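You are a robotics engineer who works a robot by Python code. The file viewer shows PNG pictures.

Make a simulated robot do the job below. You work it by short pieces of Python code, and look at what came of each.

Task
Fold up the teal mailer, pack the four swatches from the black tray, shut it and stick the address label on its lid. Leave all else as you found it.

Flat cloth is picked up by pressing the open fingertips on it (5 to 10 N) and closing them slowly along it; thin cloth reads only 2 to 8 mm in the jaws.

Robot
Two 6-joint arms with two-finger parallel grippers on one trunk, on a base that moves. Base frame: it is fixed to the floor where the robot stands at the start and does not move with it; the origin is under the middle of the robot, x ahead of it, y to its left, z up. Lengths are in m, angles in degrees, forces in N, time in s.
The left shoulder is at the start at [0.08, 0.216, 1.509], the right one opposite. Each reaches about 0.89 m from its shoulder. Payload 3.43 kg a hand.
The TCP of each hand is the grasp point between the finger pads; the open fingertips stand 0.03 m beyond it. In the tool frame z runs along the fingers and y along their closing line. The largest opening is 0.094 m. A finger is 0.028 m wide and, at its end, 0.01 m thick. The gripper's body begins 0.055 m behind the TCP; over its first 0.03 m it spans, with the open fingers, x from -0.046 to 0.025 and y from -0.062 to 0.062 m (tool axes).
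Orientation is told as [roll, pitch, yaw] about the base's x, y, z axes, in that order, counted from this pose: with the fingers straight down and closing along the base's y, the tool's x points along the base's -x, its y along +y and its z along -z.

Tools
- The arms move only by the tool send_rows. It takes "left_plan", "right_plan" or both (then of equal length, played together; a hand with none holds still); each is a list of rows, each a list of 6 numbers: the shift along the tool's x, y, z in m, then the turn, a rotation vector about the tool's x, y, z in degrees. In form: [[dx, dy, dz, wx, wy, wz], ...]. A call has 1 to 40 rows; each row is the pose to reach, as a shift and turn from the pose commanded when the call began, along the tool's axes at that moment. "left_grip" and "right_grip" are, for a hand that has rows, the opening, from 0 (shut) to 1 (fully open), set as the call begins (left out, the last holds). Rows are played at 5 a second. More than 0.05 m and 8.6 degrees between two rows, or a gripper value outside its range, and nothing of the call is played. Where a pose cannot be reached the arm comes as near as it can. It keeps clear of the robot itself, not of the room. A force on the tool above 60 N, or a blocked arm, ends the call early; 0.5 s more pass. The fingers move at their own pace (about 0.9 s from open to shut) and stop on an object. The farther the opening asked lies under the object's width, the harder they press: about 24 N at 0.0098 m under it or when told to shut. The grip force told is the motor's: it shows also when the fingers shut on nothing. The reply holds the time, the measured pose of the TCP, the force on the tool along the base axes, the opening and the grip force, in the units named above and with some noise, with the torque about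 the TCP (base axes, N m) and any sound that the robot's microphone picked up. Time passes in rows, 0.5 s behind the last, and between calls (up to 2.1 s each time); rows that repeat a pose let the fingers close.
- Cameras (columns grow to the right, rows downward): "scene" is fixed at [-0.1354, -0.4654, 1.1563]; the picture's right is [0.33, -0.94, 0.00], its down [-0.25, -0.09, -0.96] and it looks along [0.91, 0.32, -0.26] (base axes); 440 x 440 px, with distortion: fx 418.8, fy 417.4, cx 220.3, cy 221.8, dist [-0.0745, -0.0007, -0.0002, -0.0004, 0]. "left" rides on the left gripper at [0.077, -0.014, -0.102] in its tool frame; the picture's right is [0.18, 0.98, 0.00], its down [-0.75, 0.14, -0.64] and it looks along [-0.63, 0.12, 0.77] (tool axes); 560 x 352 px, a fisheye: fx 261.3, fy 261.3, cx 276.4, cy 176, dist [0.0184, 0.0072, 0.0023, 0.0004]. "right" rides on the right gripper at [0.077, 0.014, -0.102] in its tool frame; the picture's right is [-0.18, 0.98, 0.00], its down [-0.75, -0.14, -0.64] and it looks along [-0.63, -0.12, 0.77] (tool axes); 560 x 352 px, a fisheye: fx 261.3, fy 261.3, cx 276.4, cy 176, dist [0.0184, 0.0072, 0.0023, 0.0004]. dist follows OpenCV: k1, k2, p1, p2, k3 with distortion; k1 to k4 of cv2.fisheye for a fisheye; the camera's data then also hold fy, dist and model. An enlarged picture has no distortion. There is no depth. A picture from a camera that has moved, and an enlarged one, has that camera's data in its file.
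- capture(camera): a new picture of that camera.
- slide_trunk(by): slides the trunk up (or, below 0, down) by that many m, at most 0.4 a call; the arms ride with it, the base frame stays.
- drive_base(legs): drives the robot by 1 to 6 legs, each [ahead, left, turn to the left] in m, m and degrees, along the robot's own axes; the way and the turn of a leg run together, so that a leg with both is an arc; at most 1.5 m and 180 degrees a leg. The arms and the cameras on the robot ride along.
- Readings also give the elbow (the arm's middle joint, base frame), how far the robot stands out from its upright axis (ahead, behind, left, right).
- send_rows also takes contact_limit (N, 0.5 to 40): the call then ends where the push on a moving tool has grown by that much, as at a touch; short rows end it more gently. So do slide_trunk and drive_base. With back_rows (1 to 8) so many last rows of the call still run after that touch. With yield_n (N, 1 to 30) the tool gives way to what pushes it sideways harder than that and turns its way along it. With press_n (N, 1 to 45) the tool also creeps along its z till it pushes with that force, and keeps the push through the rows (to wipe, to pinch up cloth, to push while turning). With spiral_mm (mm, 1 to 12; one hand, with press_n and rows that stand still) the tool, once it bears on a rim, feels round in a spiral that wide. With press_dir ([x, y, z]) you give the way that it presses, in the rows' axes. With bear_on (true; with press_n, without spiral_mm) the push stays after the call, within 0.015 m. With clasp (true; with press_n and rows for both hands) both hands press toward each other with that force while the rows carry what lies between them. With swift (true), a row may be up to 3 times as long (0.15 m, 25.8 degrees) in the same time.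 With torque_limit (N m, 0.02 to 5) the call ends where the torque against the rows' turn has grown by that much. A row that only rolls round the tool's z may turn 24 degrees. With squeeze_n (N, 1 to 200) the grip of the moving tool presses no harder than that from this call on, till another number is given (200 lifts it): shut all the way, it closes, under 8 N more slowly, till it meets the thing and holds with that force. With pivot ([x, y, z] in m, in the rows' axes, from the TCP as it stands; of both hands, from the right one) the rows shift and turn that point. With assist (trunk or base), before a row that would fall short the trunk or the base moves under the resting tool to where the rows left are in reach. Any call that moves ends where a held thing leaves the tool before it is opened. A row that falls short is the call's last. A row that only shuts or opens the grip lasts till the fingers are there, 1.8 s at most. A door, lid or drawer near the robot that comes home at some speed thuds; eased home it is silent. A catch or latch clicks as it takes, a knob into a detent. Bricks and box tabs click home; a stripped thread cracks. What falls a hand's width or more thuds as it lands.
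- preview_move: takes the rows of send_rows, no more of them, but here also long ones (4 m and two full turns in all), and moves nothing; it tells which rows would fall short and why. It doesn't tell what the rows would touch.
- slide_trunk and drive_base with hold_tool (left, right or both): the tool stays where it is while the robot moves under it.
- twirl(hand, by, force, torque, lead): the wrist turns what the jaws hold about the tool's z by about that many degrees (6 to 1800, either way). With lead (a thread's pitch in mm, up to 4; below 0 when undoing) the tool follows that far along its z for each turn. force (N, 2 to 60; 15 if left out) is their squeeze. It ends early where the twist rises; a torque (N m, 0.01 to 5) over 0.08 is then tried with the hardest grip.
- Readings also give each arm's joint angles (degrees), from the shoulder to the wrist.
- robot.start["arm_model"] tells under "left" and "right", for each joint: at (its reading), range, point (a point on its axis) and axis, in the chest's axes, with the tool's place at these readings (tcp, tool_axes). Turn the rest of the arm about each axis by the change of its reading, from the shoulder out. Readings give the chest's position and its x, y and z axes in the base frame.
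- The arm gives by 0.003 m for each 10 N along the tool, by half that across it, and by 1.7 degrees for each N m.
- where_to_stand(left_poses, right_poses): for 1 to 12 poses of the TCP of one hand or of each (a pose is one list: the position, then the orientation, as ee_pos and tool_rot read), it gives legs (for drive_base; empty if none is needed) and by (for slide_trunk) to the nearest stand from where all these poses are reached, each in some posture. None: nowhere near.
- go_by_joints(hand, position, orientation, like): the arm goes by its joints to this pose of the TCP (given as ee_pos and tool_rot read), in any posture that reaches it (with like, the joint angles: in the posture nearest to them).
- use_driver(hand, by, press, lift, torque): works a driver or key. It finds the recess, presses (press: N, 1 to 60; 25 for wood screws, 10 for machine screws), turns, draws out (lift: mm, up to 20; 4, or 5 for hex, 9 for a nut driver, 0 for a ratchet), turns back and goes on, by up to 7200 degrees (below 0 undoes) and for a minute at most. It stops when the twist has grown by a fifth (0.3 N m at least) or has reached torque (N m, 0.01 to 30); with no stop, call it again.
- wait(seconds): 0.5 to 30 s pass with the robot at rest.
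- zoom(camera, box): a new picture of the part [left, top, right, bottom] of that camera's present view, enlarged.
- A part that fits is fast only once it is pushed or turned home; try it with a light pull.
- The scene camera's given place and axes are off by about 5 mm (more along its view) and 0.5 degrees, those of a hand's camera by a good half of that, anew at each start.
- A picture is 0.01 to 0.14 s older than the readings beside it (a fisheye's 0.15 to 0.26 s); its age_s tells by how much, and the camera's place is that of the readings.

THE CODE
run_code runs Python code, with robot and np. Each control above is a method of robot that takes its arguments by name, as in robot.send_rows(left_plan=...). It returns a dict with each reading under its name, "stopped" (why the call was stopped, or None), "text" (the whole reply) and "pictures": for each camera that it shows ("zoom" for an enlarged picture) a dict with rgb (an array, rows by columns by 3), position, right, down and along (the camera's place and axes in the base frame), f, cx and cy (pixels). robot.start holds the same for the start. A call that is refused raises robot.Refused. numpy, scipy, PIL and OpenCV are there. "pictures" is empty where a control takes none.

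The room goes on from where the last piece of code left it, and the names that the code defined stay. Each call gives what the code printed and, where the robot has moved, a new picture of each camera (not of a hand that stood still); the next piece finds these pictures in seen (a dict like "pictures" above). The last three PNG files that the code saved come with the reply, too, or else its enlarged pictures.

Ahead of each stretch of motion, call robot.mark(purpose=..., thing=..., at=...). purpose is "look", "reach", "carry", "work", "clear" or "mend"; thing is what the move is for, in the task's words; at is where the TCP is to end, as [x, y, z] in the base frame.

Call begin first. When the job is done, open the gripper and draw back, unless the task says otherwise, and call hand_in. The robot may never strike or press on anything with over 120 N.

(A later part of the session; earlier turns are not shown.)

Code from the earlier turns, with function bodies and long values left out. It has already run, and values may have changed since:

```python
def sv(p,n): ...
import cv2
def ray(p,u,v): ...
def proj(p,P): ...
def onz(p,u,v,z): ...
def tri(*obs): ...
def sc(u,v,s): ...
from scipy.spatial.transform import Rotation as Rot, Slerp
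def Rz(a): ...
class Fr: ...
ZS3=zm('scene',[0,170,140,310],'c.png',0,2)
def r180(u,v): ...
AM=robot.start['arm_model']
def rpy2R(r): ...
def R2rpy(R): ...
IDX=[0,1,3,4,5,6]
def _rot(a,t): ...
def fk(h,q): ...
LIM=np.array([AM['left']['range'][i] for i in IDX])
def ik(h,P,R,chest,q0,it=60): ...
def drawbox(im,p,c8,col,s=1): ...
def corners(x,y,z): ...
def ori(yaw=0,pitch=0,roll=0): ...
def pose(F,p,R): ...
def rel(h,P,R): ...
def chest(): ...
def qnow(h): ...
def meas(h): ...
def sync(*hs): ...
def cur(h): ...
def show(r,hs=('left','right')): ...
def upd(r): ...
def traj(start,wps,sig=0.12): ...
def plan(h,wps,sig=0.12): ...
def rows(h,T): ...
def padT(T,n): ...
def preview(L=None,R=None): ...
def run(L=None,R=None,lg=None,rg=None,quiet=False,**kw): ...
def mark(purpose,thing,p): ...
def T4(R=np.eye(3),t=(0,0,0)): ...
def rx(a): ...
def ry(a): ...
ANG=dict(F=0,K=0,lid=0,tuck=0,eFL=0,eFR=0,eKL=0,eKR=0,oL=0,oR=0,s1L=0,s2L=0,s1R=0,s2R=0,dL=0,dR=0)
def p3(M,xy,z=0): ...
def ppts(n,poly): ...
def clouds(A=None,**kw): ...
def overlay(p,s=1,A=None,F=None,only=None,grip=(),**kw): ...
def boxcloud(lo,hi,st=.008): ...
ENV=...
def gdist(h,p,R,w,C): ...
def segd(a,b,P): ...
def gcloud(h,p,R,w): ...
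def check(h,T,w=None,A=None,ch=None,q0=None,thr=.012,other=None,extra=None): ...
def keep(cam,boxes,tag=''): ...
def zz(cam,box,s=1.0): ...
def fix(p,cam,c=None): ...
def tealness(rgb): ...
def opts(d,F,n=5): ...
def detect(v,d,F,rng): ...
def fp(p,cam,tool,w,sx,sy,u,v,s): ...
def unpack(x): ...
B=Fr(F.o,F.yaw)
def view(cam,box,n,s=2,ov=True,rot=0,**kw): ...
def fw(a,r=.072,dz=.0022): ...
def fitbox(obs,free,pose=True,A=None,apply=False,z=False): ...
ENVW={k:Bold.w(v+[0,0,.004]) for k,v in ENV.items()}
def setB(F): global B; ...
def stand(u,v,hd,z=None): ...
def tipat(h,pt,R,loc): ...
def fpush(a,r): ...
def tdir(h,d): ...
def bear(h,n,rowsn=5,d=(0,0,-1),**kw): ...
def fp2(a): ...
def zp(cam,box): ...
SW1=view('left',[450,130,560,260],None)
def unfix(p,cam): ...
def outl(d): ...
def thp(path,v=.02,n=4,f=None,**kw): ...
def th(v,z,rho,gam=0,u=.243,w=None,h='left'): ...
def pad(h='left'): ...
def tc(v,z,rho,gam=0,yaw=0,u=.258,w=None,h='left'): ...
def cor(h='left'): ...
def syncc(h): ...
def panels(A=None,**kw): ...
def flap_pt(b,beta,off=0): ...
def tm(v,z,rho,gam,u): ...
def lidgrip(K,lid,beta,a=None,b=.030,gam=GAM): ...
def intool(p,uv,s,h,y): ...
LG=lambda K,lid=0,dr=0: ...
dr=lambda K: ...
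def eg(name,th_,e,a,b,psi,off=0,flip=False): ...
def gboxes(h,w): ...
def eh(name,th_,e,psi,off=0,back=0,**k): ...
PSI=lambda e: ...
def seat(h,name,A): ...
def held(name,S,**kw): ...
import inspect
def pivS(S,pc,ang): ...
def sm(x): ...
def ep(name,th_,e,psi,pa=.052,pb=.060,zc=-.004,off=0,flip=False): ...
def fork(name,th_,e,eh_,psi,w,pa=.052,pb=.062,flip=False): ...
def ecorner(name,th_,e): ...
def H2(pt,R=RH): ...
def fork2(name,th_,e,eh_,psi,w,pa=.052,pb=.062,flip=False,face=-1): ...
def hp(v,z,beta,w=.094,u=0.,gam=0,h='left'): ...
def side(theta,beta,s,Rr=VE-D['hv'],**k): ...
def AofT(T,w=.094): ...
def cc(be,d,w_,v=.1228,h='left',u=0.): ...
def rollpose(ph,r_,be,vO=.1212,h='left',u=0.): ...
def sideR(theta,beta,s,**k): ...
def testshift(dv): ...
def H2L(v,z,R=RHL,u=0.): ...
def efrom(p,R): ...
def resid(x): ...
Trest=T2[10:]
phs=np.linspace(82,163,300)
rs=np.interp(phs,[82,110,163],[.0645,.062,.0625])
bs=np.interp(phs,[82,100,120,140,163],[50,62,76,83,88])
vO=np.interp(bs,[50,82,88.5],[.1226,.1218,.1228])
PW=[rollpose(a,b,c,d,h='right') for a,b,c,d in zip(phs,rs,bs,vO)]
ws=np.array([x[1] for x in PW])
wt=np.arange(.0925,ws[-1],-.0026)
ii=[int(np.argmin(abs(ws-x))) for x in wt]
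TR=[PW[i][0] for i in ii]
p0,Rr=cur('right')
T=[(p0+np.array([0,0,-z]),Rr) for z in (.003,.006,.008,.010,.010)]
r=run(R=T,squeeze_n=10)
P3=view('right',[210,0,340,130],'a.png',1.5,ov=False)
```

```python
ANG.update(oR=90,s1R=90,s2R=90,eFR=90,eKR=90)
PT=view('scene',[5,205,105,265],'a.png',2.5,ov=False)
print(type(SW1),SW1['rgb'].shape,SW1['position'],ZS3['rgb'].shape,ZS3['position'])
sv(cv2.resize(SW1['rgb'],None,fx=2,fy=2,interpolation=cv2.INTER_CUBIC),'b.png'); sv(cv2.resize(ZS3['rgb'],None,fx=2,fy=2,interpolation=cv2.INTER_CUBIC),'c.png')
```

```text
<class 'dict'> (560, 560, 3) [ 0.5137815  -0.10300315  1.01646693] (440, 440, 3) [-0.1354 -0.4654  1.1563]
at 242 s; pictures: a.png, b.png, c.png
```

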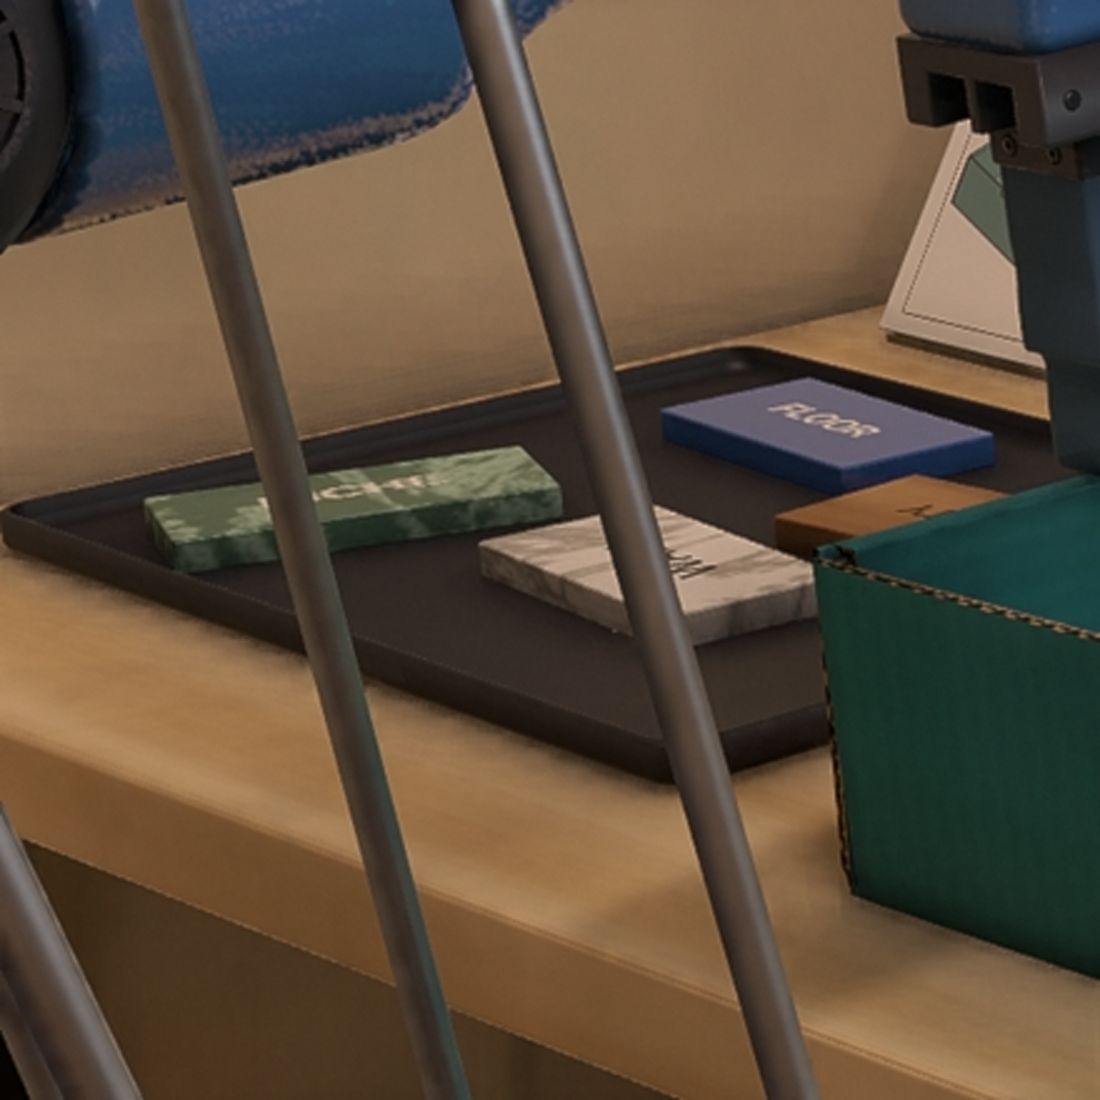

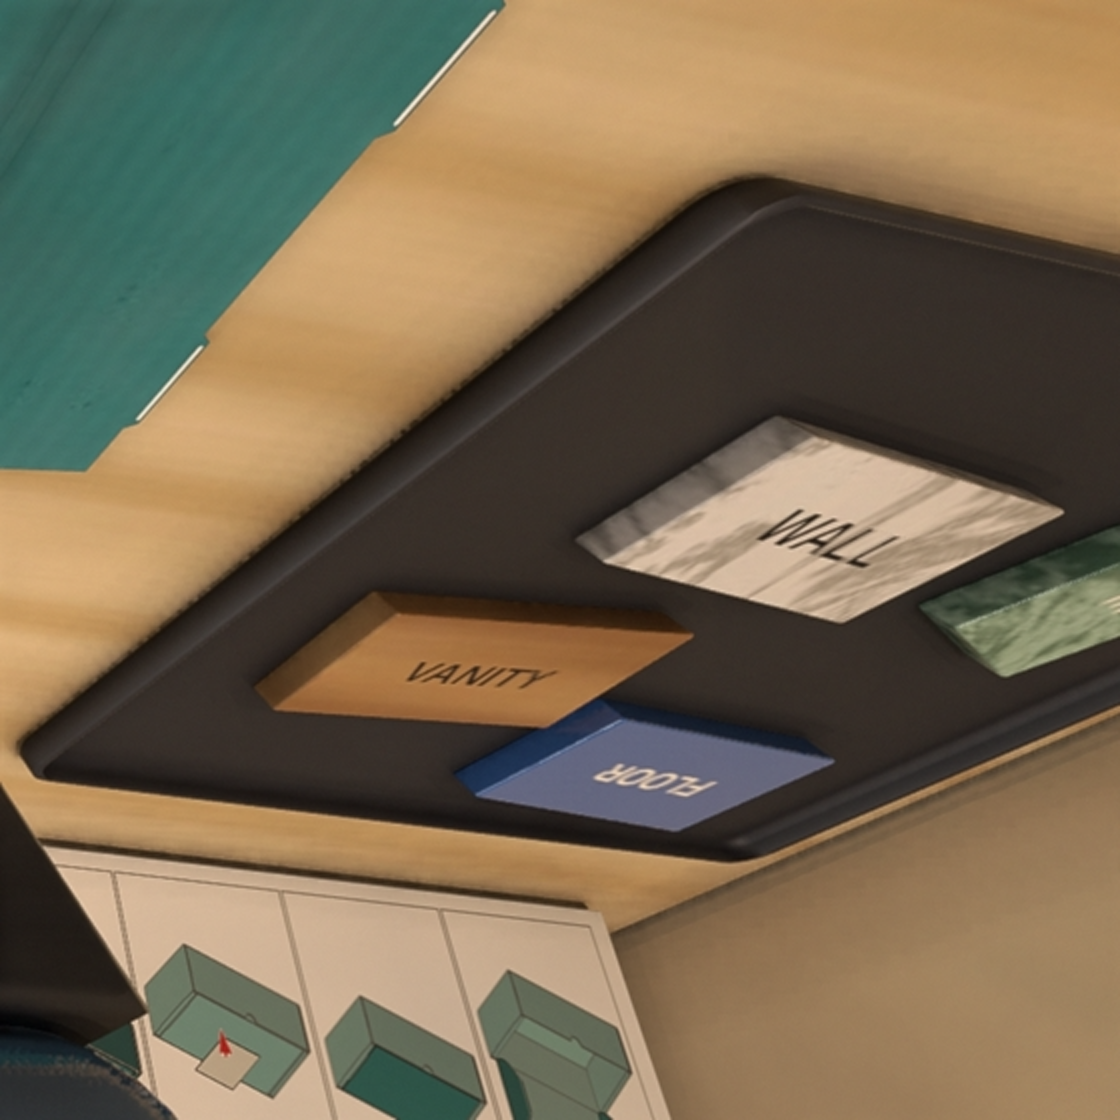

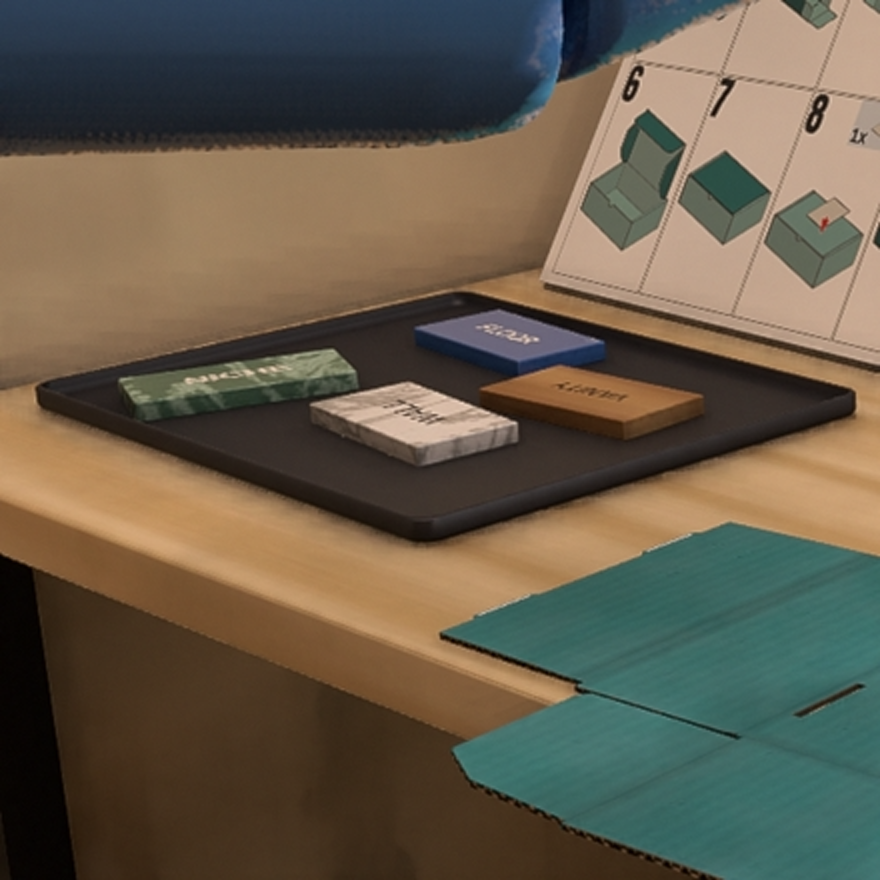

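```python
Z3=fix(ZS3,'scene')
SWc={'white':[((419,447),(810,438)),((310,403),(1063,513)),((408,381),(845,623)),((519,424),(605,565))],
     'brown':[((624,421),(397,615)),((480,389),(692,634)),((558,365),(548,727)),((704,398),(277,711))],
     'blue':[((521,361),(622,725)),((415,326),(834,761)),((499,309),(680,830)),((605,344),(475,796))],
     'green':[((357,370),(948,628)),((337,348),(1002,677))]}
SWP={}
for n,L_ in SWc.items():
    Q=[]
    for a,b in L_:
        X,e=tri((Z3,*sc(*a,2)),(SW1,*sc(*b,2))); Q.append(B.l(X)); print(n,B.l(X).round(4),e)
    SWP[n]=np.array(Q)
zt=np.mean([q[:,2].mean() for q in SWP.values()]); print(zt)
for uv in ((143,497),(520,446),(562,487),(175,543)): print(B.l(onz(PT,*sc(*uv,2.5),B.o[2]+SWP['green'][:,2].mean())).round(4))
X,e=tri((Z3,*sc(419,465,2)),(SW1,*sc(779,416,2))); print('white bottom',B.l(X).round(4),e)
X,e=tri((Z3,*sc(624,438,2)),(SW1,*sc(373,592,2))); print('brown bottom',B.l(X).round(4),e)
```

```text
white [-0.0083  0.2902  0.0126] [0.0014, 0.0014]
white [0.003  0.3911 0.0122] [0.0016, 0.0016]
white [0.0505 0.3841 0.0131] [0.0014, 0.0014]
white [0.0411 0.2866 0.0122] [0.0006, 0.0006]
brown [0.0694 0.247  0.0132] [0.0013, 0.0013]
brown [0.0626 0.3445 0.013 ] [0.0014, 0.0014]
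brown [0.112  0.3506 0.0126] [0.0013, 0.0013]
brown [0.1186 0.2514 0.0124] [0.0002, 0.0002]
blue [0.1067 0.3731 0.0124] [0.0009, 0.0009]
blue [0.1124 0.4681 0.0133] [0.0019, 0.0019]
blue [0.1586 0.4611 0.0142] [0.0014, 0.0014]
blue [0.1538 0.3682 0.0116] [0.0008, 0.0008]
green [0.0485 0.4225 0.012 ] [0.002, 0.002]
green [0.0636 0.4625 0.0138] [0.0015, 0.0015]
0.01279034545147966
[-0.0257  0.5081  0.0129]
[0.0664 0.4707 0.0129]
[0.0482 0.4226 0.0129]
[-0.0444  0.4584  0.0129]
white bottom [-0.0091  0.2903  0.0046] [0.0013, 0.0013]
brown bottom [0.0685 0.2464 0.0052] [0.0016, 0.0016]
at 242 s; pictures: none, as the robot has not moved
```

```python
for uv in ((0,503),(300,440),(760,333),(880,305)): print('desk edge/wall',B.l(onz(PT,*sc(*uv,2.5),B.o[2])).round(3))
for uv in ((620,933),(900,810),(1110,722)): print('SW1 wall foot',B.l(onz(SW1,*sc(*uv,2),B.o[2])).round(3))
for uv in ((420,535),(38,400),(465,300),(855,410)): print('tray',B.l(onz(Z3,*sc(*uv,2),B.o[2]+.004)).round(3))
SW={'brown':(.0907,.2984,-3.9),'white':(.0216,.338,5.9),'blue':(.1329,.4176,3.2),'green':(.011,.465,-69)}
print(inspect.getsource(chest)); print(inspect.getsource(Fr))
def chz(dz):
    c=chest(); c2=Fr(c.o+[0,0,dz],c.yaw); return c2
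def dustpose(sd,d,lam=94.2,psi=45,s_=.108,b_=.055,K=None,flip=True):
    "TCP at (s_,b_) on a dust flap, hand in its plane leaning psi from the lid's length"
    K=ANG['K'] if K is None else K; g=1 if sd=='L' else -1
    M=panels(ANG,K=K,lid=180-lam-K,**{'d'+sd:d})['d'+sd][0]; c,sn=np.cos(np.radians(psi)),np.sin(np.radians(psi))
    z=-np.array([c,g*sn,0]); x=np.array([-sn,g*c,0])*(-1 if flip else 1); R=M[:3,:3]@np.stack([x,np.cross(z,x),z],1)
    return p3(M,np.array([[s_,g*b_]]))[0],R
def tuckpose(tau,t_=.05,v=-.089,K=None,lid=0):
    M=panels(ANG,K=ANG['K'] if K is None else K,lid=lid,tuck=tau)['tuck'][0]
    z=np.array([0,1,0.]); x=np.array([1,0,0.]); R=M[:3,:3]@np.stack([x,np.cross(z,x),z],1)
    return p3(M,np.array([[t_,v]]))[0],R
for dz in (0,.06,.1):
    print('trunk',dz); ch=chz(dz)
    q=qnow('left')
    for n,(u_,v_,a_) in SW.items():
        for z in (.036,.13):
            R=ori(-90-a_,0,0); q,e=ik('left',B.w([u_,v_,z]),B.R@R,ch,np.array([20,0,100,0,-100,-90.])); print('  ',n,z,q.round(),round(e,4))
    for z in (.035,.13): q,e=ik('left',B.w([0.005,.037,z]),B.R@ori(0,0,0),ch,np.array([0,0,100,0,-100,0.])); print('   box',z,q.round(),round(e,4))
    q=np.array([-10,10,90,-80,-100,0.])*[1,1,1,-1,1,1]
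    for tau in (0,60,125): p,R=tuckpose(tau); q,e=ik('right',B.w(p),B.R@R,ch,q); print('   tuck',tau,p.round(3),q.round(),round(e,4))
    for h,sd in (('left','L'),('right','R')):
        q=np.array([10,10,90,45,-100,90.])
        for d,lam,K in ((0,94,86),(45,94,86),(93,92,88),(93,58,91)): p,R=dustpose(sd,d,lam,K=K); q,e=ik(h,B.w(p),B.R@R,ch,q); print('   dust',sd,d,lam,p.round(3),q.round(),round(e,4))
    q,e=ik('left',B.w([-.01,.03,.205]),B.R@ori(-90,0,0),ch,np.array([0,0,100,0,-100,-90.])); print('   clamp',q.round(),round(e,4))
```

```text
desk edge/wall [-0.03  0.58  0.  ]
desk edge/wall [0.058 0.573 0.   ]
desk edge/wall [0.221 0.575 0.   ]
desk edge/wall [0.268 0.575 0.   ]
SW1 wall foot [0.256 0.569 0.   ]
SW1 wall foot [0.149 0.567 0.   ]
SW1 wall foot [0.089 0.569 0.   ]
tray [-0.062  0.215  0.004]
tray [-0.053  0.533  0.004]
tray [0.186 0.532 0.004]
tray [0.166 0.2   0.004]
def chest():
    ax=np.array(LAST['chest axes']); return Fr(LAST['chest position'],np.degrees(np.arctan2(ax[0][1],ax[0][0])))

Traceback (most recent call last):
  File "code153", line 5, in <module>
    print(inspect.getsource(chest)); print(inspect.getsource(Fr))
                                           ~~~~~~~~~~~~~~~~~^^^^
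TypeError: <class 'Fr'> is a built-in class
at 242 s; pictures: none, as the robot has not moved
```

```python
ENVW['wall']=B.w(np.array([[u_,.567,z_] for u_ in np.arange(-.7,.4,.02) for z_ in np.arange(0,.8,.02)])); setB(B)
SW={'brown':(.0907,.2984,-3.9),'white':(.0216,.338,5.9),'blue':(.1329,.4176,3.2),'green':(.011,.465,-69)}
def chz(dz):
    c=chest(); return Fr(c.o+[0,0,dz],c.yaw)
def dustpose(sd,d,lam=94.2,psi=45,s_=.108,b_=.055,K=None,flip=True):
    "TCP at (s_,b_) on a dust flap, hand in its plane leaning psi from the lid's length"
    K=ANG['K'] if K is None else K; g=1 if sd=='L' else -1
    M=panels(ANG,K=K,lid=180-lam-K,**{'d'+sd:d})['d'+sd][0]; c,sn=np.cos(np.radians(psi)),np.sin(np.radians(psi))
    z=-np.array([c,g*sn,0]); x=np.array([-sn,g*c,0])*(-1 if flip else 1); R=M[:3,:3]@np.stack([x,np.cross(z,x),z],1)
    return p3(M,np.array([[s_,g*b_]]))[0],R
def tuckpose(tau,t_=.05,v=-.089,K=None,lid=0):
    M=panels(ANG,K=ANG['K'] if K is None else K,lid=lid,tuck=tau)['tuck'][0]
    z=np.array([0,1,0.]); x=np.array([1,0,0.]); R=M[:3,:3]@np.stack([x,np.cross(z,x),z],1)
    return p3(M,np.array([[t_,v]]))[0],R
print('robot in B',B.l(chest().o),chest().yaw-B.yaw,qnow('left'),qnow('right'))
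for dz in (0,.06,.1):
    print('trunk',dz); ch=chz(dz)
    for n,(u_,v_,a_) in SW.items():
        for z in (.036,.13):
            R=ori(-90-a_,0,0); q,e=ik('left',B.w([u_,v_,z]),B.R@R,ch,np.array([20,0,100,0,-100,-90.])); print('  ',n,z,q.round(),round(e,4))
    for z in (.035,.13): q,e=ik('left',B.w([0.005,.037,z]),B.R@ori(0,0,0),ch,np.array([0,0,100,0,-100,0.])); print('   box',z,q.round(),round(e,4))
    q=np.array([-10,10,90,80,-100,0.])
    for tau in (0,60,125): p,R=tuckpose(tau); q,e=ik('right',B.w(p),B.R@R,ch,q); print('   tuck',tau,p.round(3),q.round(),round(e,4))
    for h,sd in (('left','L'),('right','R')):
        q=np.array([10,10,90,45,-100,90.])
        for d,lam,K in ((0,94,86),(45,94,86),(93,92,88),(93,58,91)): p,R=dustpose(sd,d,lam,K=K); q,e=ik(h,B.w(p),B.R@R,ch,q); print('   dust',sd,d,lam,p.round(3),q.round(),round(e,4))
    q,e=ik('left',B.w([-.01,.03,.205]),B.R@ori(-90,0,0),ch,np.array([0,0,100,0,-100,-90.])); print('   clamp',q.round(),round(e,4))
```

```text
robot in B [-0.40852972 -0.13745819  0.58852982] 0.7050164709604285 [   5.6   -1.3  114.4    0.2 -109.5  -96.4] [ -37.3    9.2   89.9   -4.9 -102.9   37. ]
trunk 0
   brown 0.036 [  27.   20.   74.   -0.  -93. -114.] 0.0
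   brown 0.13 [  27.   21.   89.   -0. -110. -114.] 0.0
   white 0.036 [  36.   13.   83.   -0.  -96. -132.] 0.0
   white 0.13 [  36.   15.   97.   -0. -112. -132.] 0.0
   blue 0.036 [  35.   43.   34.   -0.  -77. -129.] 0.0
   blue 0.13 [  35.   39.   59.   -0.  -98. -129.] 0.0001
   green 0.036 [ 48.  27.  62.  -0. -89. -69.] 0.0
   green 0.13 [  48.   28.   78.   -0. -106.  -69.] 0.0
   box 0.035 [ -8.  -3. 102.   0. -99.   7.] 0.0
   box 0.13 [  -8.    0.  116.    0. -115.    7.] 0.0096
   tuck 0 [ 0.099 -0.089  0.281] [ -7.  12.  91.  88. -82. 108.] 0.0
   tuck 60 [ 0.054 -0.089  0.259] [ -8.   5.  97.  88. -82.  46.] 0.0
   tuck 125 [ 0.053 -0.089  0.205] [ -8.   4.  88.  90. -81. -29.] 0.0
   dust L 0 94 [0.092 0.164 0.186] [  27.   23.   85.   47. -115.   86.] 0.0642
   dust L 45 94 [0.053 0.148 0.189] [  30.    0.  117.   42. -103.  121.] 0.0
   dust L 93 92 [0.03  0.106 0.188] [  4. -18. 134.   1. -73. 172.] 0.0322
   dust L 93 58 [-0.026  0.106  0.141] [ 10. -39. 118.  73.  -8. 107.] 0.0001
   dust R 0 94 [ 0.092 -0.164  0.186] [  -5.   14.   98.   47. -104.  113.] 0.0
   dust R 45 94 [ 0.053 -0.148  0.189] [-19.  -5. 123.  19. -80. 159.] 0.0
   dust R 93 92 [ 0.03  -0.106  0.188] [-49.  -0. 118. -33. -88. 172.] 0.2762
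   dust R 93 58 [-0.026 -0.106  0.141] [-68. -13. 103. -76. -71. 172.] 0.4996
   clamp [  -9.    5.  128.    0. -115.  -81.] 0.1138
trunk 0.06
   brown 0.036 [  27.   21.   60.   -0.  -81. -114.] 0.0
   brown 0.13 [  27.   20.   80.   -0.  -99. -114.] 0.0
   white 0.036 [  36.   14.   71.   -0.  -85. -132.] 0.0
   white 0.13 [  36.   13.   89.   -0. -102. -132.] 0.0
   blue 0.036 [  35.   44.   22.   -0.  -66. -129.] 0.0224
   blue 0.13 [  35.   40.   46.   -0.  -86. -129.] 0.0
   green 0.036 [ 48.  31.  45.  -0. -75. -69.] 0.0
   green 0.13 [ 48.  27.  69.  -0. -95. -69.] 0.0
   box 0.035 [ -8.  -2.  91.   0. -89.   7.] 0.0
   box 0.13 [  -8.   -2.  108.    0. -106.    7.] 0.0
   tuck 0 [ 0.099 -0.089  0.281] [ -7.  12.  81.  90. -82.  97.] 0.0
   tuck 60 [ 0.054 -0.089  0.259] [ -8.   5.  86.  90. -81.  35.] 0.0
   tuck 125 [ 0.053 -0.089  0.205] [ -8.   6.  75.  91. -81. -40.] 0.0
   dust L 0 94 [0.092 0.164 0.186] [  27.   22.   75.   43. -115.   77.] 0.0159
   dust L 45 94 [0.053 0.148 0.189] [ 30.  -2. 109.  41. -95. 114.] 0.0
   dust L 93 92 [0.03  0.106 0.188] [  4. -21. 125.   1. -61. 172.] 0.0305
   dust L 93 58 [-0.026  0.106  0.141] [  6. -35. 105. -29.   8. 172.] 0.1947
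   dust R 0 94 [ 0.092 -0.164  0.186] [ -5.  12.  90.  46. -97. 105.] 0.0
   dust R 45 94 [ 0.053 -0.148  0.189] [-19.  -7. 114.  20. -69. 155.] 0.0
   dust R 93 92 [ 0.03  -0.106  0.188] [-49.  -3. 109. -33. -79. 172.] 0.3076
   dust R 93 58 [-0.026 -0.106  0.141] [-68. -11.  90. -80. -69. 172.] 0.5583
   clamp [  -9.   -1.  121.    0. -115.  -81.] 0.0294
trunk 0.1
   brown 0.036 [  27.   25.   47.   -0.  -72. -114.] 0.0
   brown 0.13 [  27.   20.   73.   -0.  -92. -114.] 0.0
   white 0.036 [  36.   16.   60.   -0.  -76. -132.] 0.0
   white 0.13 [  36.   13.   82.   -0.  -95. -132.] 0.0
   blue 0.036 [  35.   42.   22.   -0.  -63. -129.] 0.0455
   blue 0.13 [  35.   44.   31.   -0.  -75. -129.] 0.0
   green 0.036 [ 48.  40.  19.  -0. -59. -69.] 0.0
   green 0.13 [ 48.  27.  60.  -0. -88. -69.] 0.0
   box 0.035 [ -8.  -1.  82.  -0. -81.   7.] 0.0
   box 0.13 [ -8.  -3. 101.   0. -98.   7.] 0.0
   tuck 0 [ 0.099 -0.089  0.281] [ -7.  13.  73.  91. -82.  89.] 0.0
   tuck 60 [ 0.054 -0.089  0.259] [ -8.   6.  78.  91. -81.  28.] 0.0
   tuck 125 [ 0.053 -0.089  0.205] [ -8.   9.  64.  93. -82. -49.] 0.0
   dust L 0 94 [0.092 0.164 0.186] [  27.   22.   67.   40. -112.   72.] 0.0
   dust L 45 94 [0.053 0.148 0.189] [ 30.  -3. 102.  41. -89. 109.] 0.0
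   dust L 93 92 [0.03  0.106 0.188] [  4. -21. 118.   2. -54. 172.] 0.0293
   dust L 93 58 [-0.026  0.106  0.141] [  8. -32.  96. -24.  15. 172.] 0.1668
   dust R 0 94 [ 0.092 -0.164  0.186] [ -5.  12.  83.  45. -92. 100.] 0.0
   dust R 45 94 [ 0.053 -0.148  0.189] [-19.  -8. 108.  21. -63. 152.] 0.0
   dust R 93 92 [ 0.03  -0.106  0.188] [-49.  -4. 103. -34. -73. 172.] 0.3291
   dust R 93 58 [-0.026 -0.106  0.141] [-68.  -8.  80. -83. -68. 172.] 0.6001
   clamp [  -9.   -3.  115.    0. -112.  -81.] 0.0
at 242 s; pictures: none, as the robot has not moved
```

```python
ps={c:fix(robot.capture(camera=c)['pictures'][c],c) for c in ('scene','left','right')}
for c in ps: sv(cv2.resize(ps[c]['rgb'],None,fx=2,fy=2,interpolation=cv2.INTER_CUBIC),'n_'+c+'.png')
print(ENV.keys())
```

```text
dict_keys(['white', 'disp', 'card', 'desk', 'tray', 'wall'])
at 242 s; pictures: n_scene.png, n_left.png, n_right.png
```

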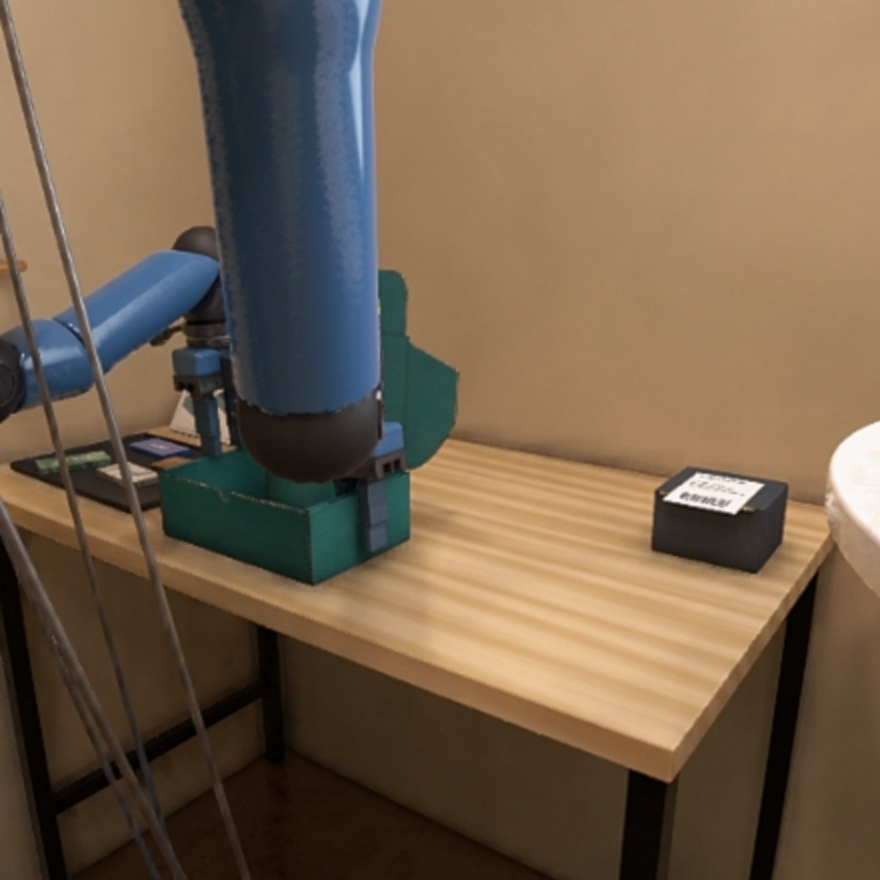

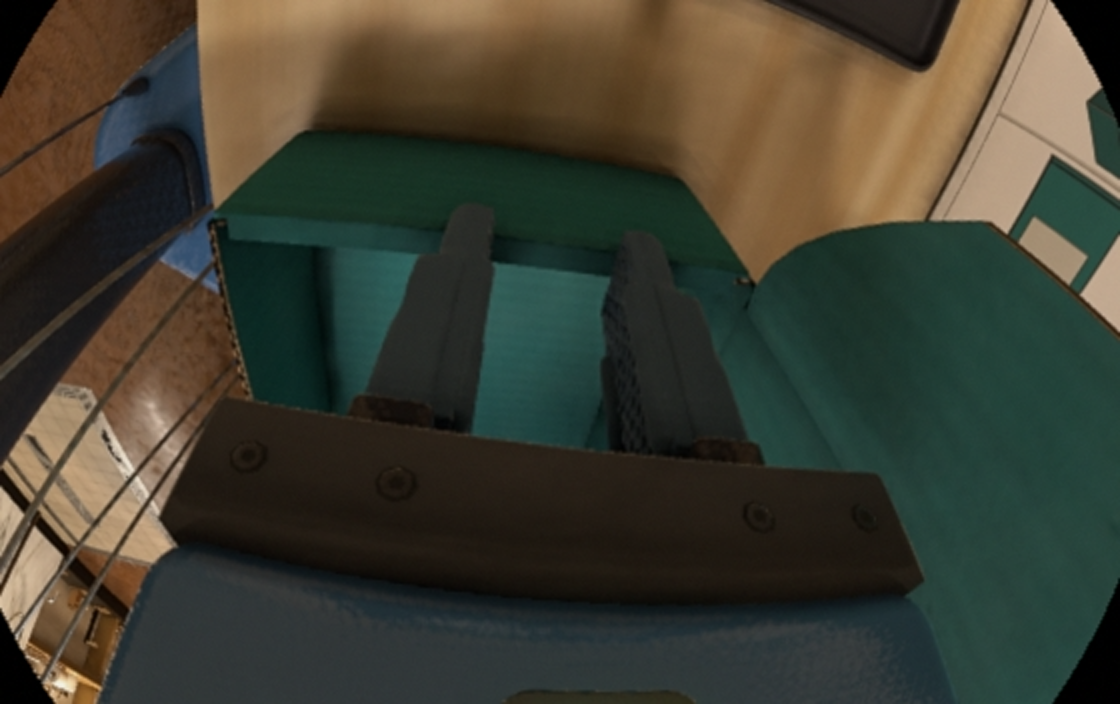

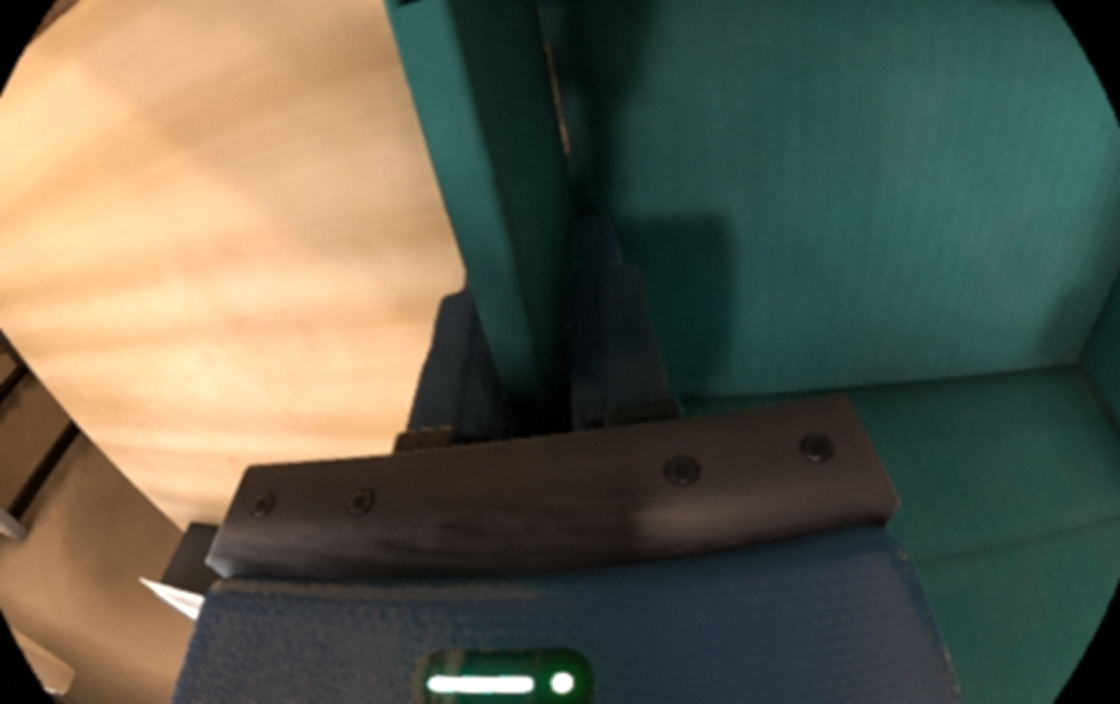

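```python
print(IDX,LIM.T); 
for h in ('left','right'):
    print(h,qnow(h).round(1)); m=AM[h]
    for i in range(len(m['at'])): print('  ',i,m['at'][i],m['range'][i],np.round(m['point'][i],3),np.round(m['axis'][i],2))
print(gboxes('left',.05))
print(B.l(chest().o),chest().yaw-B.yaw)
def sweep(h,T,ch,q0):
    q=np.array(q0,float);qs=[];es=[]
    for p,R in T:
        q,e=ik(h,B.w(p),B.R@R,ch,q,it=120);qs.append(q);es.append(e)
    return np.array(qs),np.array(es)
for dz in (.06,.10):
  for sd,h in (('L','left'),('R','right')):
    for flip in (False,True):
        for psi in (35,45):
            T=[dustpose(sd,d,psi=psi,flip=flip) for d in (0,20,45,70,93)]+[dustpose(sd,93,lam,psi=psi,flip=flip) for lam in (80,70,58)]
            best=None
            for r in (-150,-75,0,75,150):
                q0=qnow(h).copy(); q0[5]=r
                qs,es=sweep(h,T,chz(dz),q0)
                if best is None or es.max()<best[1].max(): best=(qs,es)
            print(dz,sd,flip,psi,'err',(best[1]*1000).round().astype(int),'q first',best[0][0].round(),'mid',best[0][4].round(),'last',best[0][-1].round())
```

```text
[0, 1, 3, 4, 5, 6] [[-107.  -66.    2. -164. -115. -172.]
 [ 107.  124.  147.  164.  115.  172.]]
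left [   5.6   -1.3  114.4    0.2 -109.5  -96.4]
   0 -29.11 [-107.0, 107.0] [0.08  0.216 0.102] [-0.  0.  1.]
   1 25.85 [-66.0, 124.0] [0.08  0.216 0.   ] [-0.49 -0.87  0.  ]
   2 0.0 [0.0, 0.0] [ 0.121  0.193 -0.098] [0. 0. 0.]
   3 89.07 [2.0, 147.0] [ 0.247  0.123 -0.31 ] [-0.49 -0.87  0.  ]
   4 0.0 [-164.0, 164.0] [ 0.341  0.07  -0.3  ] [-0.79  0.44 -0.42]
   5 -114.92 [-115.0, 115.0] [ 0.512 -0.025 -0.21 ] [-0.49 -0.87 -0.  ]
   6 29.12 [-172.0, 172.0] [ 0.512 -0.025 -0.28 ] [-0.  0.  1.]
right [ -37.3    9.2   89.9   -4.9 -102.9   37. ]
   0 28.05 [-107.0, 107.0] [ 0.08  -0.216  0.102] [ 0. -0. -1.]
   1 -14.53 [-66.0, 124.0] [ 0.08  -0.216  0.   ] [-0.47 -0.88  0.  ]
   2 0.0 [0.0, 0.0] [ 0.056 -0.203 -0.105] [0. 0. 0.]
   3 118.74 [2.0, 147.0] [ 0.031 -0.19  -0.36 ] [-0.47 -0.88  0.  ]
   4 -0.14 [-164.0, 164.0] [ 0.126 -0.24  -0.371] [ 0.86 -0.46  0.25]
   5 -104.09 [-115.0, 115.0] [ 0.311 -0.339 -0.318] [-0.47 -0.88  0.  ]
   6 -28.12 [-172.0, 172.0] [ 0.311 -0.339 -0.388] [ 0. -0. -1.]
[('tip+1', [-0.0135, 0.0135], [0.025, 0.035], [0.004, 0.03]), ('fin+1', [-0.014, 0.014], [0.025, 0.041], [-0.055, 0.004]), ('tip-1', [-0.0135, 0.0135], [-0.035, -0.025], [0.004, 0.03]), ('fin-1', [-0.014, 0.014], [-0.041, -0.025], [-0.055, 0.004]), ('body', [-0.024, 0.025], [-0.052, 0.052], [-0.085, -0.055]), ('boss', [-0.046, 0], [-0.022, 0.022], [-0.112, -0.055]), ('body2', [-0.025, 0.025], [-0.05, 0.05], [-0.11, -0.085]), ('wrist', [-0.038, 0.038], [-0.038, 0.038], [-0.245, -0.11]), ('cam', [0.058, 0.105], [-0.034, 0.006], [-0.13, -0.085])]
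[-0.40852972 -0.13745819  0.58852982] 0.7050164709604285
0.06 L False 35 err [16  0  0  0  0  0  0  0] q first [  24.   21.   82.   34. -115. -102.] mid [  4. -13. 124.   1. -80.  -1.] last [  9. -35. 111.  35. -12. -35.]
0.06 L False 45 err [16  0  0  0  0  0  0  0] q first [  27.   22.   75.   43. -115. -103.] mid [  4. -18. 124.   1. -65.  -2.] last [  9. -34. 105. -49.  10.  48.]
0.06 L True 35 err [16  0  0  0 34 24  0  0] q first [  24.   21.   82.   34. -115.   78.] mid [  4. -13. 124.   1. -80. 172.] last [  9. -35. 111.  35. -12. 145.]
0.06 L True 45 err [ 16   0   0   0  32  14   0 188] q first [  27.   22.   75.   43. -115.   77.] mid [  4. -18. 124.   1. -65. 172.] last [  6. -34. 105. -27.   7. 172.]
0.06 R False 35 err [0 0 0 0 0 0 0 0] q first [  -9.   13.   92.   36. -101.  -71.] mid [-44.   2. 108. -22. -89.  43.] last [-64. -11.  96. -67. -67.  87.]
0.06 R False 45 err [0 0 0 0 0 0 0 0] q first [ -5.  12.  89.  46. -97. -75.] mid [-47.  -1. 109. -31. -80.  48.] last [-66. -10.  89. -80. -68.  99.]
0.06 R True 35 err [414 308 152   0   0   0   0   0] q first [  -9.   14.   92.   36. -101. -172.] mid [ -44.    2.  108.  -22.  -89. -137.] last [-64. -11.  96. -67. -67. -93.]
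0.06 R True 45 err [432 335 172   0   0   0   0   0] q first [  -5.   12.   90.   46.  -97. -172.] mid [ -47.   -1.  109.  -31.  -80. -132.] last [-66. -10.  89. -80. -68. -81.]
0.1 L False 35 err [0 0 0 0 0 0 0 0] q first [  24.   20.   75.   32. -112. -106.] mid [  4. -14. 118.   1. -73.  -2.] last [  9. -32. 103.  62.  -8. -63.]
0.1 L False 45 err [0 0 0 0 0 0 0 0] q first [  27.   23.   67.   40. -112. -108.] mid [  4. -19. 118.   1. -58.  -2.] last [  9. -31.  95. -30.  15.  29.]
0.1 L True 35 err [ 0  0  0  0 34 21  0  0] q first [  24.   20.   75.   32. -112.   74.] mid [  4. -14. 118.   1. -73. 172.] last [  9. -32. 103.  62.  -8. 117.]
0.1 L True 45 err [  0   0   0   0  31   8   0 163] q first [  27.   23.   67.   40. -112.   72.] mid [  4. -19. 118.   1. -58. 172.] last [  7. -31.  95. -23.  14. 172.]
0.1 R False 35 err [0 0 0 0 0 0 0 0] q first [ -9.  13.  85.  35. -95. -75.] mid [-44.   1. 103. -22. -82.  46.] last [-64. -10.  87. -70. -64.  95.]
0.1 R False 45 err [0 0 0 0 0 0 0 0] q first [ -5.  12.  83.  45. -92. -80.] mid [-47.  -2. 102. -32. -74.  52.] last [-66.  -8.  79. -84. -67. 107.]
0.1 R True 35 err [435 327 161   0   0   0   0   0] q first [  -9.   13.   86.   35.  -95. -172.] mid [ -44.    1.  103.  -22.  -82. -134.] last [-64. -10.  87. -70. -64. -85.]
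0.1 R True 45 err [459 358 187   0   0   0   0   0] q first [  -5.   12.   83.   45.  -92. -172.] mid [ -47.   -2.  102.  -32.  -74. -128.] last [-66.  -8.  79. -84. -66. -73.]
at 242 s; pictures: none, as the robot has not moved
```

```python
def Alid(lam,d=93,tuck=62,dL=None,dR=None): 
    A=dict(ANG); A.update(lid=180-lam-A['K'],dL=d if dL is None else dL,dR=d if dR is None else dR,tuck=tuck); return A
for psi,s_,b_ in ((30,.108,.055),(35,.108,.055),(40,.108,.055),(35,.10,.056),(30,.10,.058)):
    print('psi',psi,s_,b_)
    S=[(d,94.2) for d in np.linspace(0,93,10)]+[(93,l) for l in np.linspace(90,58,9)]
    for sd,h in (('L','left'),('R','right')):
        T=[dustpose(sd,d,l,psi,s_,b_,flip=False) for d,l in S]
        q0=qnow(h).copy(); q0[5]=-90; q0,_=ik(h,B.w(T[0][0]),B.R@T[0][1],chz(.10),q0,200)
        check(h,T,w=.0067,A=lambda i:Alid(S[i][1],S[i][0]),ch=chz(.10),q0=q0,thr=.015)
```

```text
psi 30 0.108 0.055
left 19 rows; ik err 0.0001 qmin [   4.  -32.   78.    0. -111. -105.] qmax [ 24.  19. 118.  29. -14.  -1.] maxstep 15.0
   near: tuck/boss -12@12, dL/fin+1 3@5, dL/fin-1 3@7, dL/tip+1 3@5, dL/tip-1 3@2, tuck/body 5@18, tuck/body2 11@9
right 19 rows; ik err 0.0000 qmin [-63. -10.  86. -63. -96. -73.] qmax [-11.  14. 108.  30. -64.  89.] maxstep 15.0
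   near: tuck/boss -12@12, dR/fin-1 3@5, dR/tip-1 3@5, dR/tip+1 3@7, dR/fin+1 3@7, tuck/body 5@18, tuck/body2 11@9
psi 35 0.108 0.055
left 19 rows; ik err 0.0001 qmin [   4.  -32.   75.    1. -112. -106.] qmax [ 26.  20. 118.  62.  -8.  -2.] maxstep 35.0
   near: tuck/boss -8@12, dL/fin+1 3@5, dL/tip+1 3@5, dL/fin-1 3@7, dL/tip-1 3@2, tuck/body 11@16
right 19 rows; ik err 0.0001 qmin [-64. -10.  85. -70. -95. -75.] qmax [ -9.  13. 109.  35. -64.  95.] maxstep 16.0
   near: tuck/boss -7@10, dR/fin-1 3@5, dR/tip-1 3@5, dR/tip+1 3@7, dR/fin+1 3@7, tuck/body 11@16
psi 40 0.108 0.055
left 19 rows; ik err 0.0001 qmin [   4.  -32.   71.    1. -112. -123.] qmax [ 28.  21. 118. 122.  -7.  -2.] maxstep 61.0
   near: tuck/boss -3@11, dL/fin+1 3@5, dL/tip+1 3@5, dL/fin-1 3@7, dL/tip-1 3@2
right 19 rows; ik err 0.0001 qmin [-65. -10.  83. -77. -93. -77.] qmax [ -7.  12. 110.  40. -64. 101.] maxstep 17.0
   near: tuck/boss -3@11, dR/fin-1 3@5, dR/tip-1 3@5, dR/tip+1 3@7, dR/fin+1 3@7
psi 35 0.1 0.056
left 19 rows; ik err 0.0001 qmin [   4.  -31.   73.    1. -110. -107.] qmax [ 27.  20. 117.  68.  -7.  -2.] maxstep 39.0
   near: tuck/boss -3@11, dL/tip-1 3@2, dL/tip+1 3@4, dL/fin-1 3@2, dL/fin+1 3@4
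right 19 rows; ik err 0.0001 qmin [-64.  -9.  84. -71. -94. -76.] qmax [ -9.  13. 108.  35. -63.  96.] maxstep 16.0
   near: tuck/boss -3@11, dR/tip-1 3@4, dR/fin+1 3@6, dR/tip+1 3@2, dR/fin-1 3@4
psi 30 0.1 0.058
left 19 rows; ik err 0.0001 qmin [   4.  -31.   76.    0. -110. -106.] qmax [ 25.  20. 117.  31. -12.  -1.] maxstep 16.0
   near: tuck/boss -7@11, dL/tip-1 3@3, dL/tip+1 3@4, dL/fin+1 3@5, dL/fin-1 3@3, tuck/body 11@13, tuck/body2 12@9
right 19 rows; ik err 0.0000 qmin [-62.  -9.  85. -64. -96. -74.] qmax [-10.  13. 107.  30. -63.  90.] maxstep 15.0
   near: tuck/boss -7@11, dR/tip-1 3@4, dR/fin+1 3@3, dR/fin-1 3@4, dR/tip+1 3@3, tuck/body 11@13, tuck/body2 12@9
at 242 s; pictures: none, as the robot has not moved
```

```python
for psi,s_,b_,tk in ((35,.094,.061,50),(30,.094,.062,50),(35,.094,.061,58)):
    print('psi',psi,s_,b_,tk)
    S=[(d,94.2) for d in np.linspace(0,93,10)]+[(93,l) for l in np.linspace(90,60,9)]
    for sd,h in (('L','left'),('R','right')):
        T=[dustpose(sd,d,l,psi,s_,b_,flip=False) for d,l in S]
        q0=qnow(h).copy(); q0[5]=-90; q0,_=ik(h,B.w(T[0][0]),B.R@T[0][1],chz(.10),q0,200)
        check(h,T,w=.0067,A=lambda i:Alid(S[i][1],S[i][0],tk),ch=chz(.10),q0=q0,thr=.015)
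syncc('left');syncc('right'); print(cur('left')[0],cur('right')[0])
pl,Rl=cur('left');pr,Rr=cur('right')
u,v,a=SW['brown']; Rb=ori(-90-a,0,0)
TL=plan('left',[((0.012,0.121,0.128),None,.06),((0.002,0.17,0.135),None,.16),((0.01,0.245,0.13),Rb,.2),((u-.01,v-.003,0.112),Rb,.2),((u,v,0.10),Rb,.1)])
pt,Rt=tuckpose(0); print(pt,Rt.round(2))
TR=[(pr,Rr)]*2+plan('right',[((0.0,-0.119,0.075),None,.12),((0.0,-0.121,0.128),None,.16),((0.0,-0.17,0.165),Rot.from_matrix(Rr).as_matrix() if 0 else Slerp([0,1],Rot.from_matrix([Rr,Rt]))(.3).as_matrix(),.2,38),((0.065,-0.232,0.18),Rt,.2,38)])
check('left',TL,w=.06,thr=.015); qR=check('right',TR,w=.04,thr=.015); print(qR.round())
preview(L=TL,R=TR)
```

```text
psi 35 0.094 0.061 50
left 19 rows; ik err 0.0001 qmin [   4.  -31.   72.    1. -110. -108.] qmax [ 27.  21. 117.  49.  -8.  -2.] maxstep 26.0
   near: dL/fin-1 3@5, dL/tip-1 3@5, dL/fin+1 3@1, dL/tip+1 3@4
right 19 rows; ik err 0.0001 qmin [-63.  -9.  83. -68. -93. -77.] qmax [ -8.  13. 108.  35. -62.  94.] maxstep 17.0
   near: dR/tip+1 3@5, dR/fin+1 3@6, dR/tip-1 3@4, dR/fin-1 3@1
psi 30 0.094 0.062 50
left 19 rows; ik err 0.0001 qmin [   4.  -31.   75.    0. -109. -107.] qmax [ 25.  20. 117.  29. -15.  -1.] maxstep 16.0
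   near: dL/fin-1 3@7, dL/tip-1 3@7, dL/tip+1 3@6, dL/fin+1 3@6, tuck/boss 11@15
right 19 rows; ik err 0.0001 qmin [-62.  -9.  84. -61. -95. -75.] qmax [-10.  13. 107.  30. -62.  88.] maxstep 15.0
   near: dR/fin+1 3@7, dR/tip+1 3@7, dR/fin-1 3@6, dR/tip-1 3@6, tuck/boss 11@15
psi 35 0.094 0.061 58
left 19 rows; ik err 0.0001 qmin [   4.  -31.   72.    1. -110. -108.] qmax [ 27.  21. 117.  49.  -8.  -2.] maxstep 26.0
   near: dL/fin-1 3@5, dL/tip-1 3@5, dL/fin+1 3@1, dL/tip+1 3@4, tuck/boss 8@18
right 19 rows; ik err 0.0001 qmin [-63.  -9.  83. -68. -93. -77.] qmax [ -8.  13. 108.  35. -62.  94.] maxstep 17.0
   near: dR/tip+1 3@5, dR/fin+1 3@6, dR/tip-1 3@4, dR/fin-1 3@1, tuck/boss 8@18
[0.01623947 0.11682997 0.10752378] [ 0.00069187 -0.11693001  0.04330891]
[ 0.09933376 -0.089       0.28053475] [[ 0.07  1.    0.  ]
 [ 0.    0.    1.  ]
 [ 1.   -0.07  0.  ]]
left 11 rows; ik err 0.0001 qmin [   6.   -2.   85.   -0. -115. -114.] qmax [  27.   20.  118.    1. -105.  -97.] maxstep 8.0
   near: sL/tip-1 -2@0, iL/tip-1 -2@0, oL/tip-1 -2@0, iL/tip+1 3@0, sL/tip+1 3@0, oL/tip+1 3@0, eFL/tip-1 6@0, eKL/tip+1 6@0
right 24 rows; ik err 0.0701 qmin [ -38.    8.   79.   -6. -115.   36.] qmax [  13.   12.  106.   89. -102.   91.] maxstep 7.0
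   near: base/tip+1 8@0, desk/tip+1 10@0, iR/tip+1 11@4, oR/fin-1 12@0, sR/fin-1 12@0, sR/tip+1 13@4, dR/body 13@13, eFR/tip+1 14@4, eKR/tip+1 14@4
[  13.    8.   79.   89. -102.   91.]
preview 24 right hand would fall short: row 6, 7, 8, 9, 10, 11, 12, 13, 14, 15, 16, 17, 18, 19, 20, 21, 22, 23, 24 (row 6: joint 5 at its end (1 is at the shoulder); short by 0.009 m and 1.0 degrees; another posture of the arm reaches the last pose; with assist the robot looks for a place from which the rows are in reach)
at 242 s; pictures: scene
```

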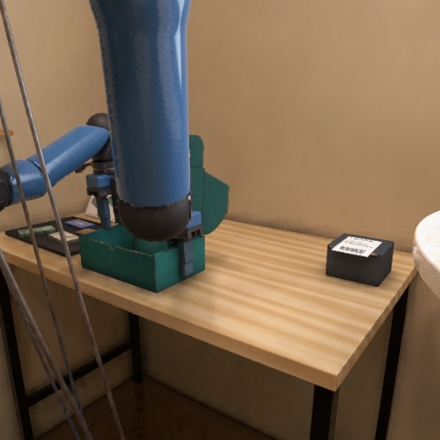

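```python
def sl(Ra,Rb,t): return Slerp([0,1],Rot.from_matrix([Ra,Rb]))(t).as_matrix()
R1=ry(-7)@Rr; R2=ry(-17)@Rr
TR=[(pr,Rr)]*2+plan('right',[((0.002,-0.119,0.078),R1,.12,38),((0.002,-0.121,0.128),R2,.16,38),((0.0,-0.175,0.16),sl(ry(-30)@Rr,Rt,.3),.2,38),((0.065,-0.232,0.18),Rt,.2,38)])
TL=plan('left',[((0.012,0.121,0.126),None,.06),((0.002,0.17,0.13),None,.16),((0.01,0.245,0.127),Rb,.2),((u-.01,v-.003,0.112),Rb,.2),((u,v,0.10),Rb,.1)])
check('left',TL,w=.06,thr=.015); qR=check('right',TR,w=.04,thr=.015); print(qR.round())
preview(L=TL,R=TR)
# later: approach and bend of the tuck flap with the trunk 0.10 up
T=traj((np.array([.065,-.232,.28]),Rt),[(tuckpose(0,v=-.15)[0],Rt,.15),(pt,Rt,.1)])+[tuckpose(t) for t in np.linspace(0,112,15)]
check('right',T,w=.03,A=lambda i:dict(ANG,tuck=max(0,(i-(len(T)-15))*8)),ch=chz(.10),q0=qR)
```

```text
left 10 rows; ik err 0.0001 qmin [   6.   -2.   85.   -0. -114. -114.] qmax [  27.   20.  117.    1. -105.  -97.] maxstep 9.0
   near: iL/tip-1 -2@0, sL/tip-1 -2@0, oL/tip-1 -2@0, sL/tip+1 3@0, iL/tip+1 3@0, oL/tip+1 3@0, eFL/tip-1 6@0, eKL/tip+1 7@0
right 25 rows; ik err 0.0001 qmin [ -41.    1.   79.  -15. -113.   37.] qmax [  13.   10.  119.   89. -102.   91.] maxstep 7.0
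   near: base/tip+1 8@0, desk/tip+1 10@0, iR/tip+1 11@4, oR/fin-1 12@0, sR/fin-1 12@0, sR/tip+1 12@4, eKR/tip+1 14@4, eFR/tip+1 14@4
[  13.    8.   79.   89. -102.   91.]
preview 25 every row is in reach
right 23 rows; ik err 0.0001 qmin [  -8.    5.   68.   89. -101.  -33.] qmax [ 12.  13.  79.  92. -81.  91.] maxstep 10.0
   near: dR/boss -3@22, dR/body2 4@22, dR/body 5@22
at 242 s; pictures: scene
```

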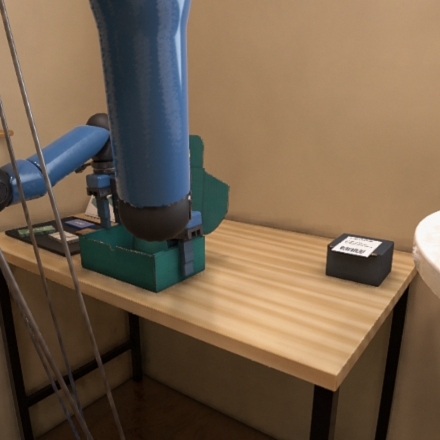

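```python
mark('reach','brown swatch',TL[-1][0])
r=run(L=TL,R=TR,lg=.062/.094,rg=.04/.094,squeeze_n=200)
pL=fix(robot.capture(camera='left')['pictures']['left'],'left')
def swpoly(k,z=.0128,S=None):
    u,v,a=(S or SW)[k]; e1=np.array([np.sin(np.radians(a)),np.cos(np.radians(a)),0]); e2=np.array([e1[1],-e1[0],0])
    return np.array([[u,v,z]])+np.array([s*.05*e1+t*.025*e2 for s,t in ((1,1),(1,-1),(-1,-1),(-1,1))])
def swview(cam,box,n,s=2,keys=None):
    p=fix(robot.zoom(camera=cam,box=box)['pictures']['zoom'],cam); im=cv2.resize(p['rgb'],None,fx=s,fy=s,interpolation=cv2.INTER_CUBIC)
    for k in keys or SW:
        uv=(proj(p,B.w(swpoly(k)))+.5)*s-.5
        for q in uv: cv2.circle(im,tuple(np.round(q*8).astype(int)),16,(255,0,255),1,cv2.LINE_AA,3)
    sv(im,n); return p
p1=swview('left',[130,0,430,240],'a.png')
```

```text
t 248.7 stopped: None
  left p [0.0899 0.2993 0.0969] err [-0.8  0.9 -3.1] [-0.1  0.3  0.4] F [ 0.18 -0.26 -0.2 ] M [ 0.018  0.047 -0.01 ] w 0.0622 0.0
  right p [ 0.0649 -0.232   0.1805] err [-0.1 -0.   0.5] [-0.3 -0.   0.3] F [-0.32  0.01  0.1 ] M [0.007 0.012 0.02 ] w 0.0405 0.0
  >> left joints allow a turn about the tool's z of: [50.0, -280.0]
  >> right joints allow a turn about the tool's z of: [80.0, -260.0]
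at 249 s; pictures: scene, right, left, a.png
```

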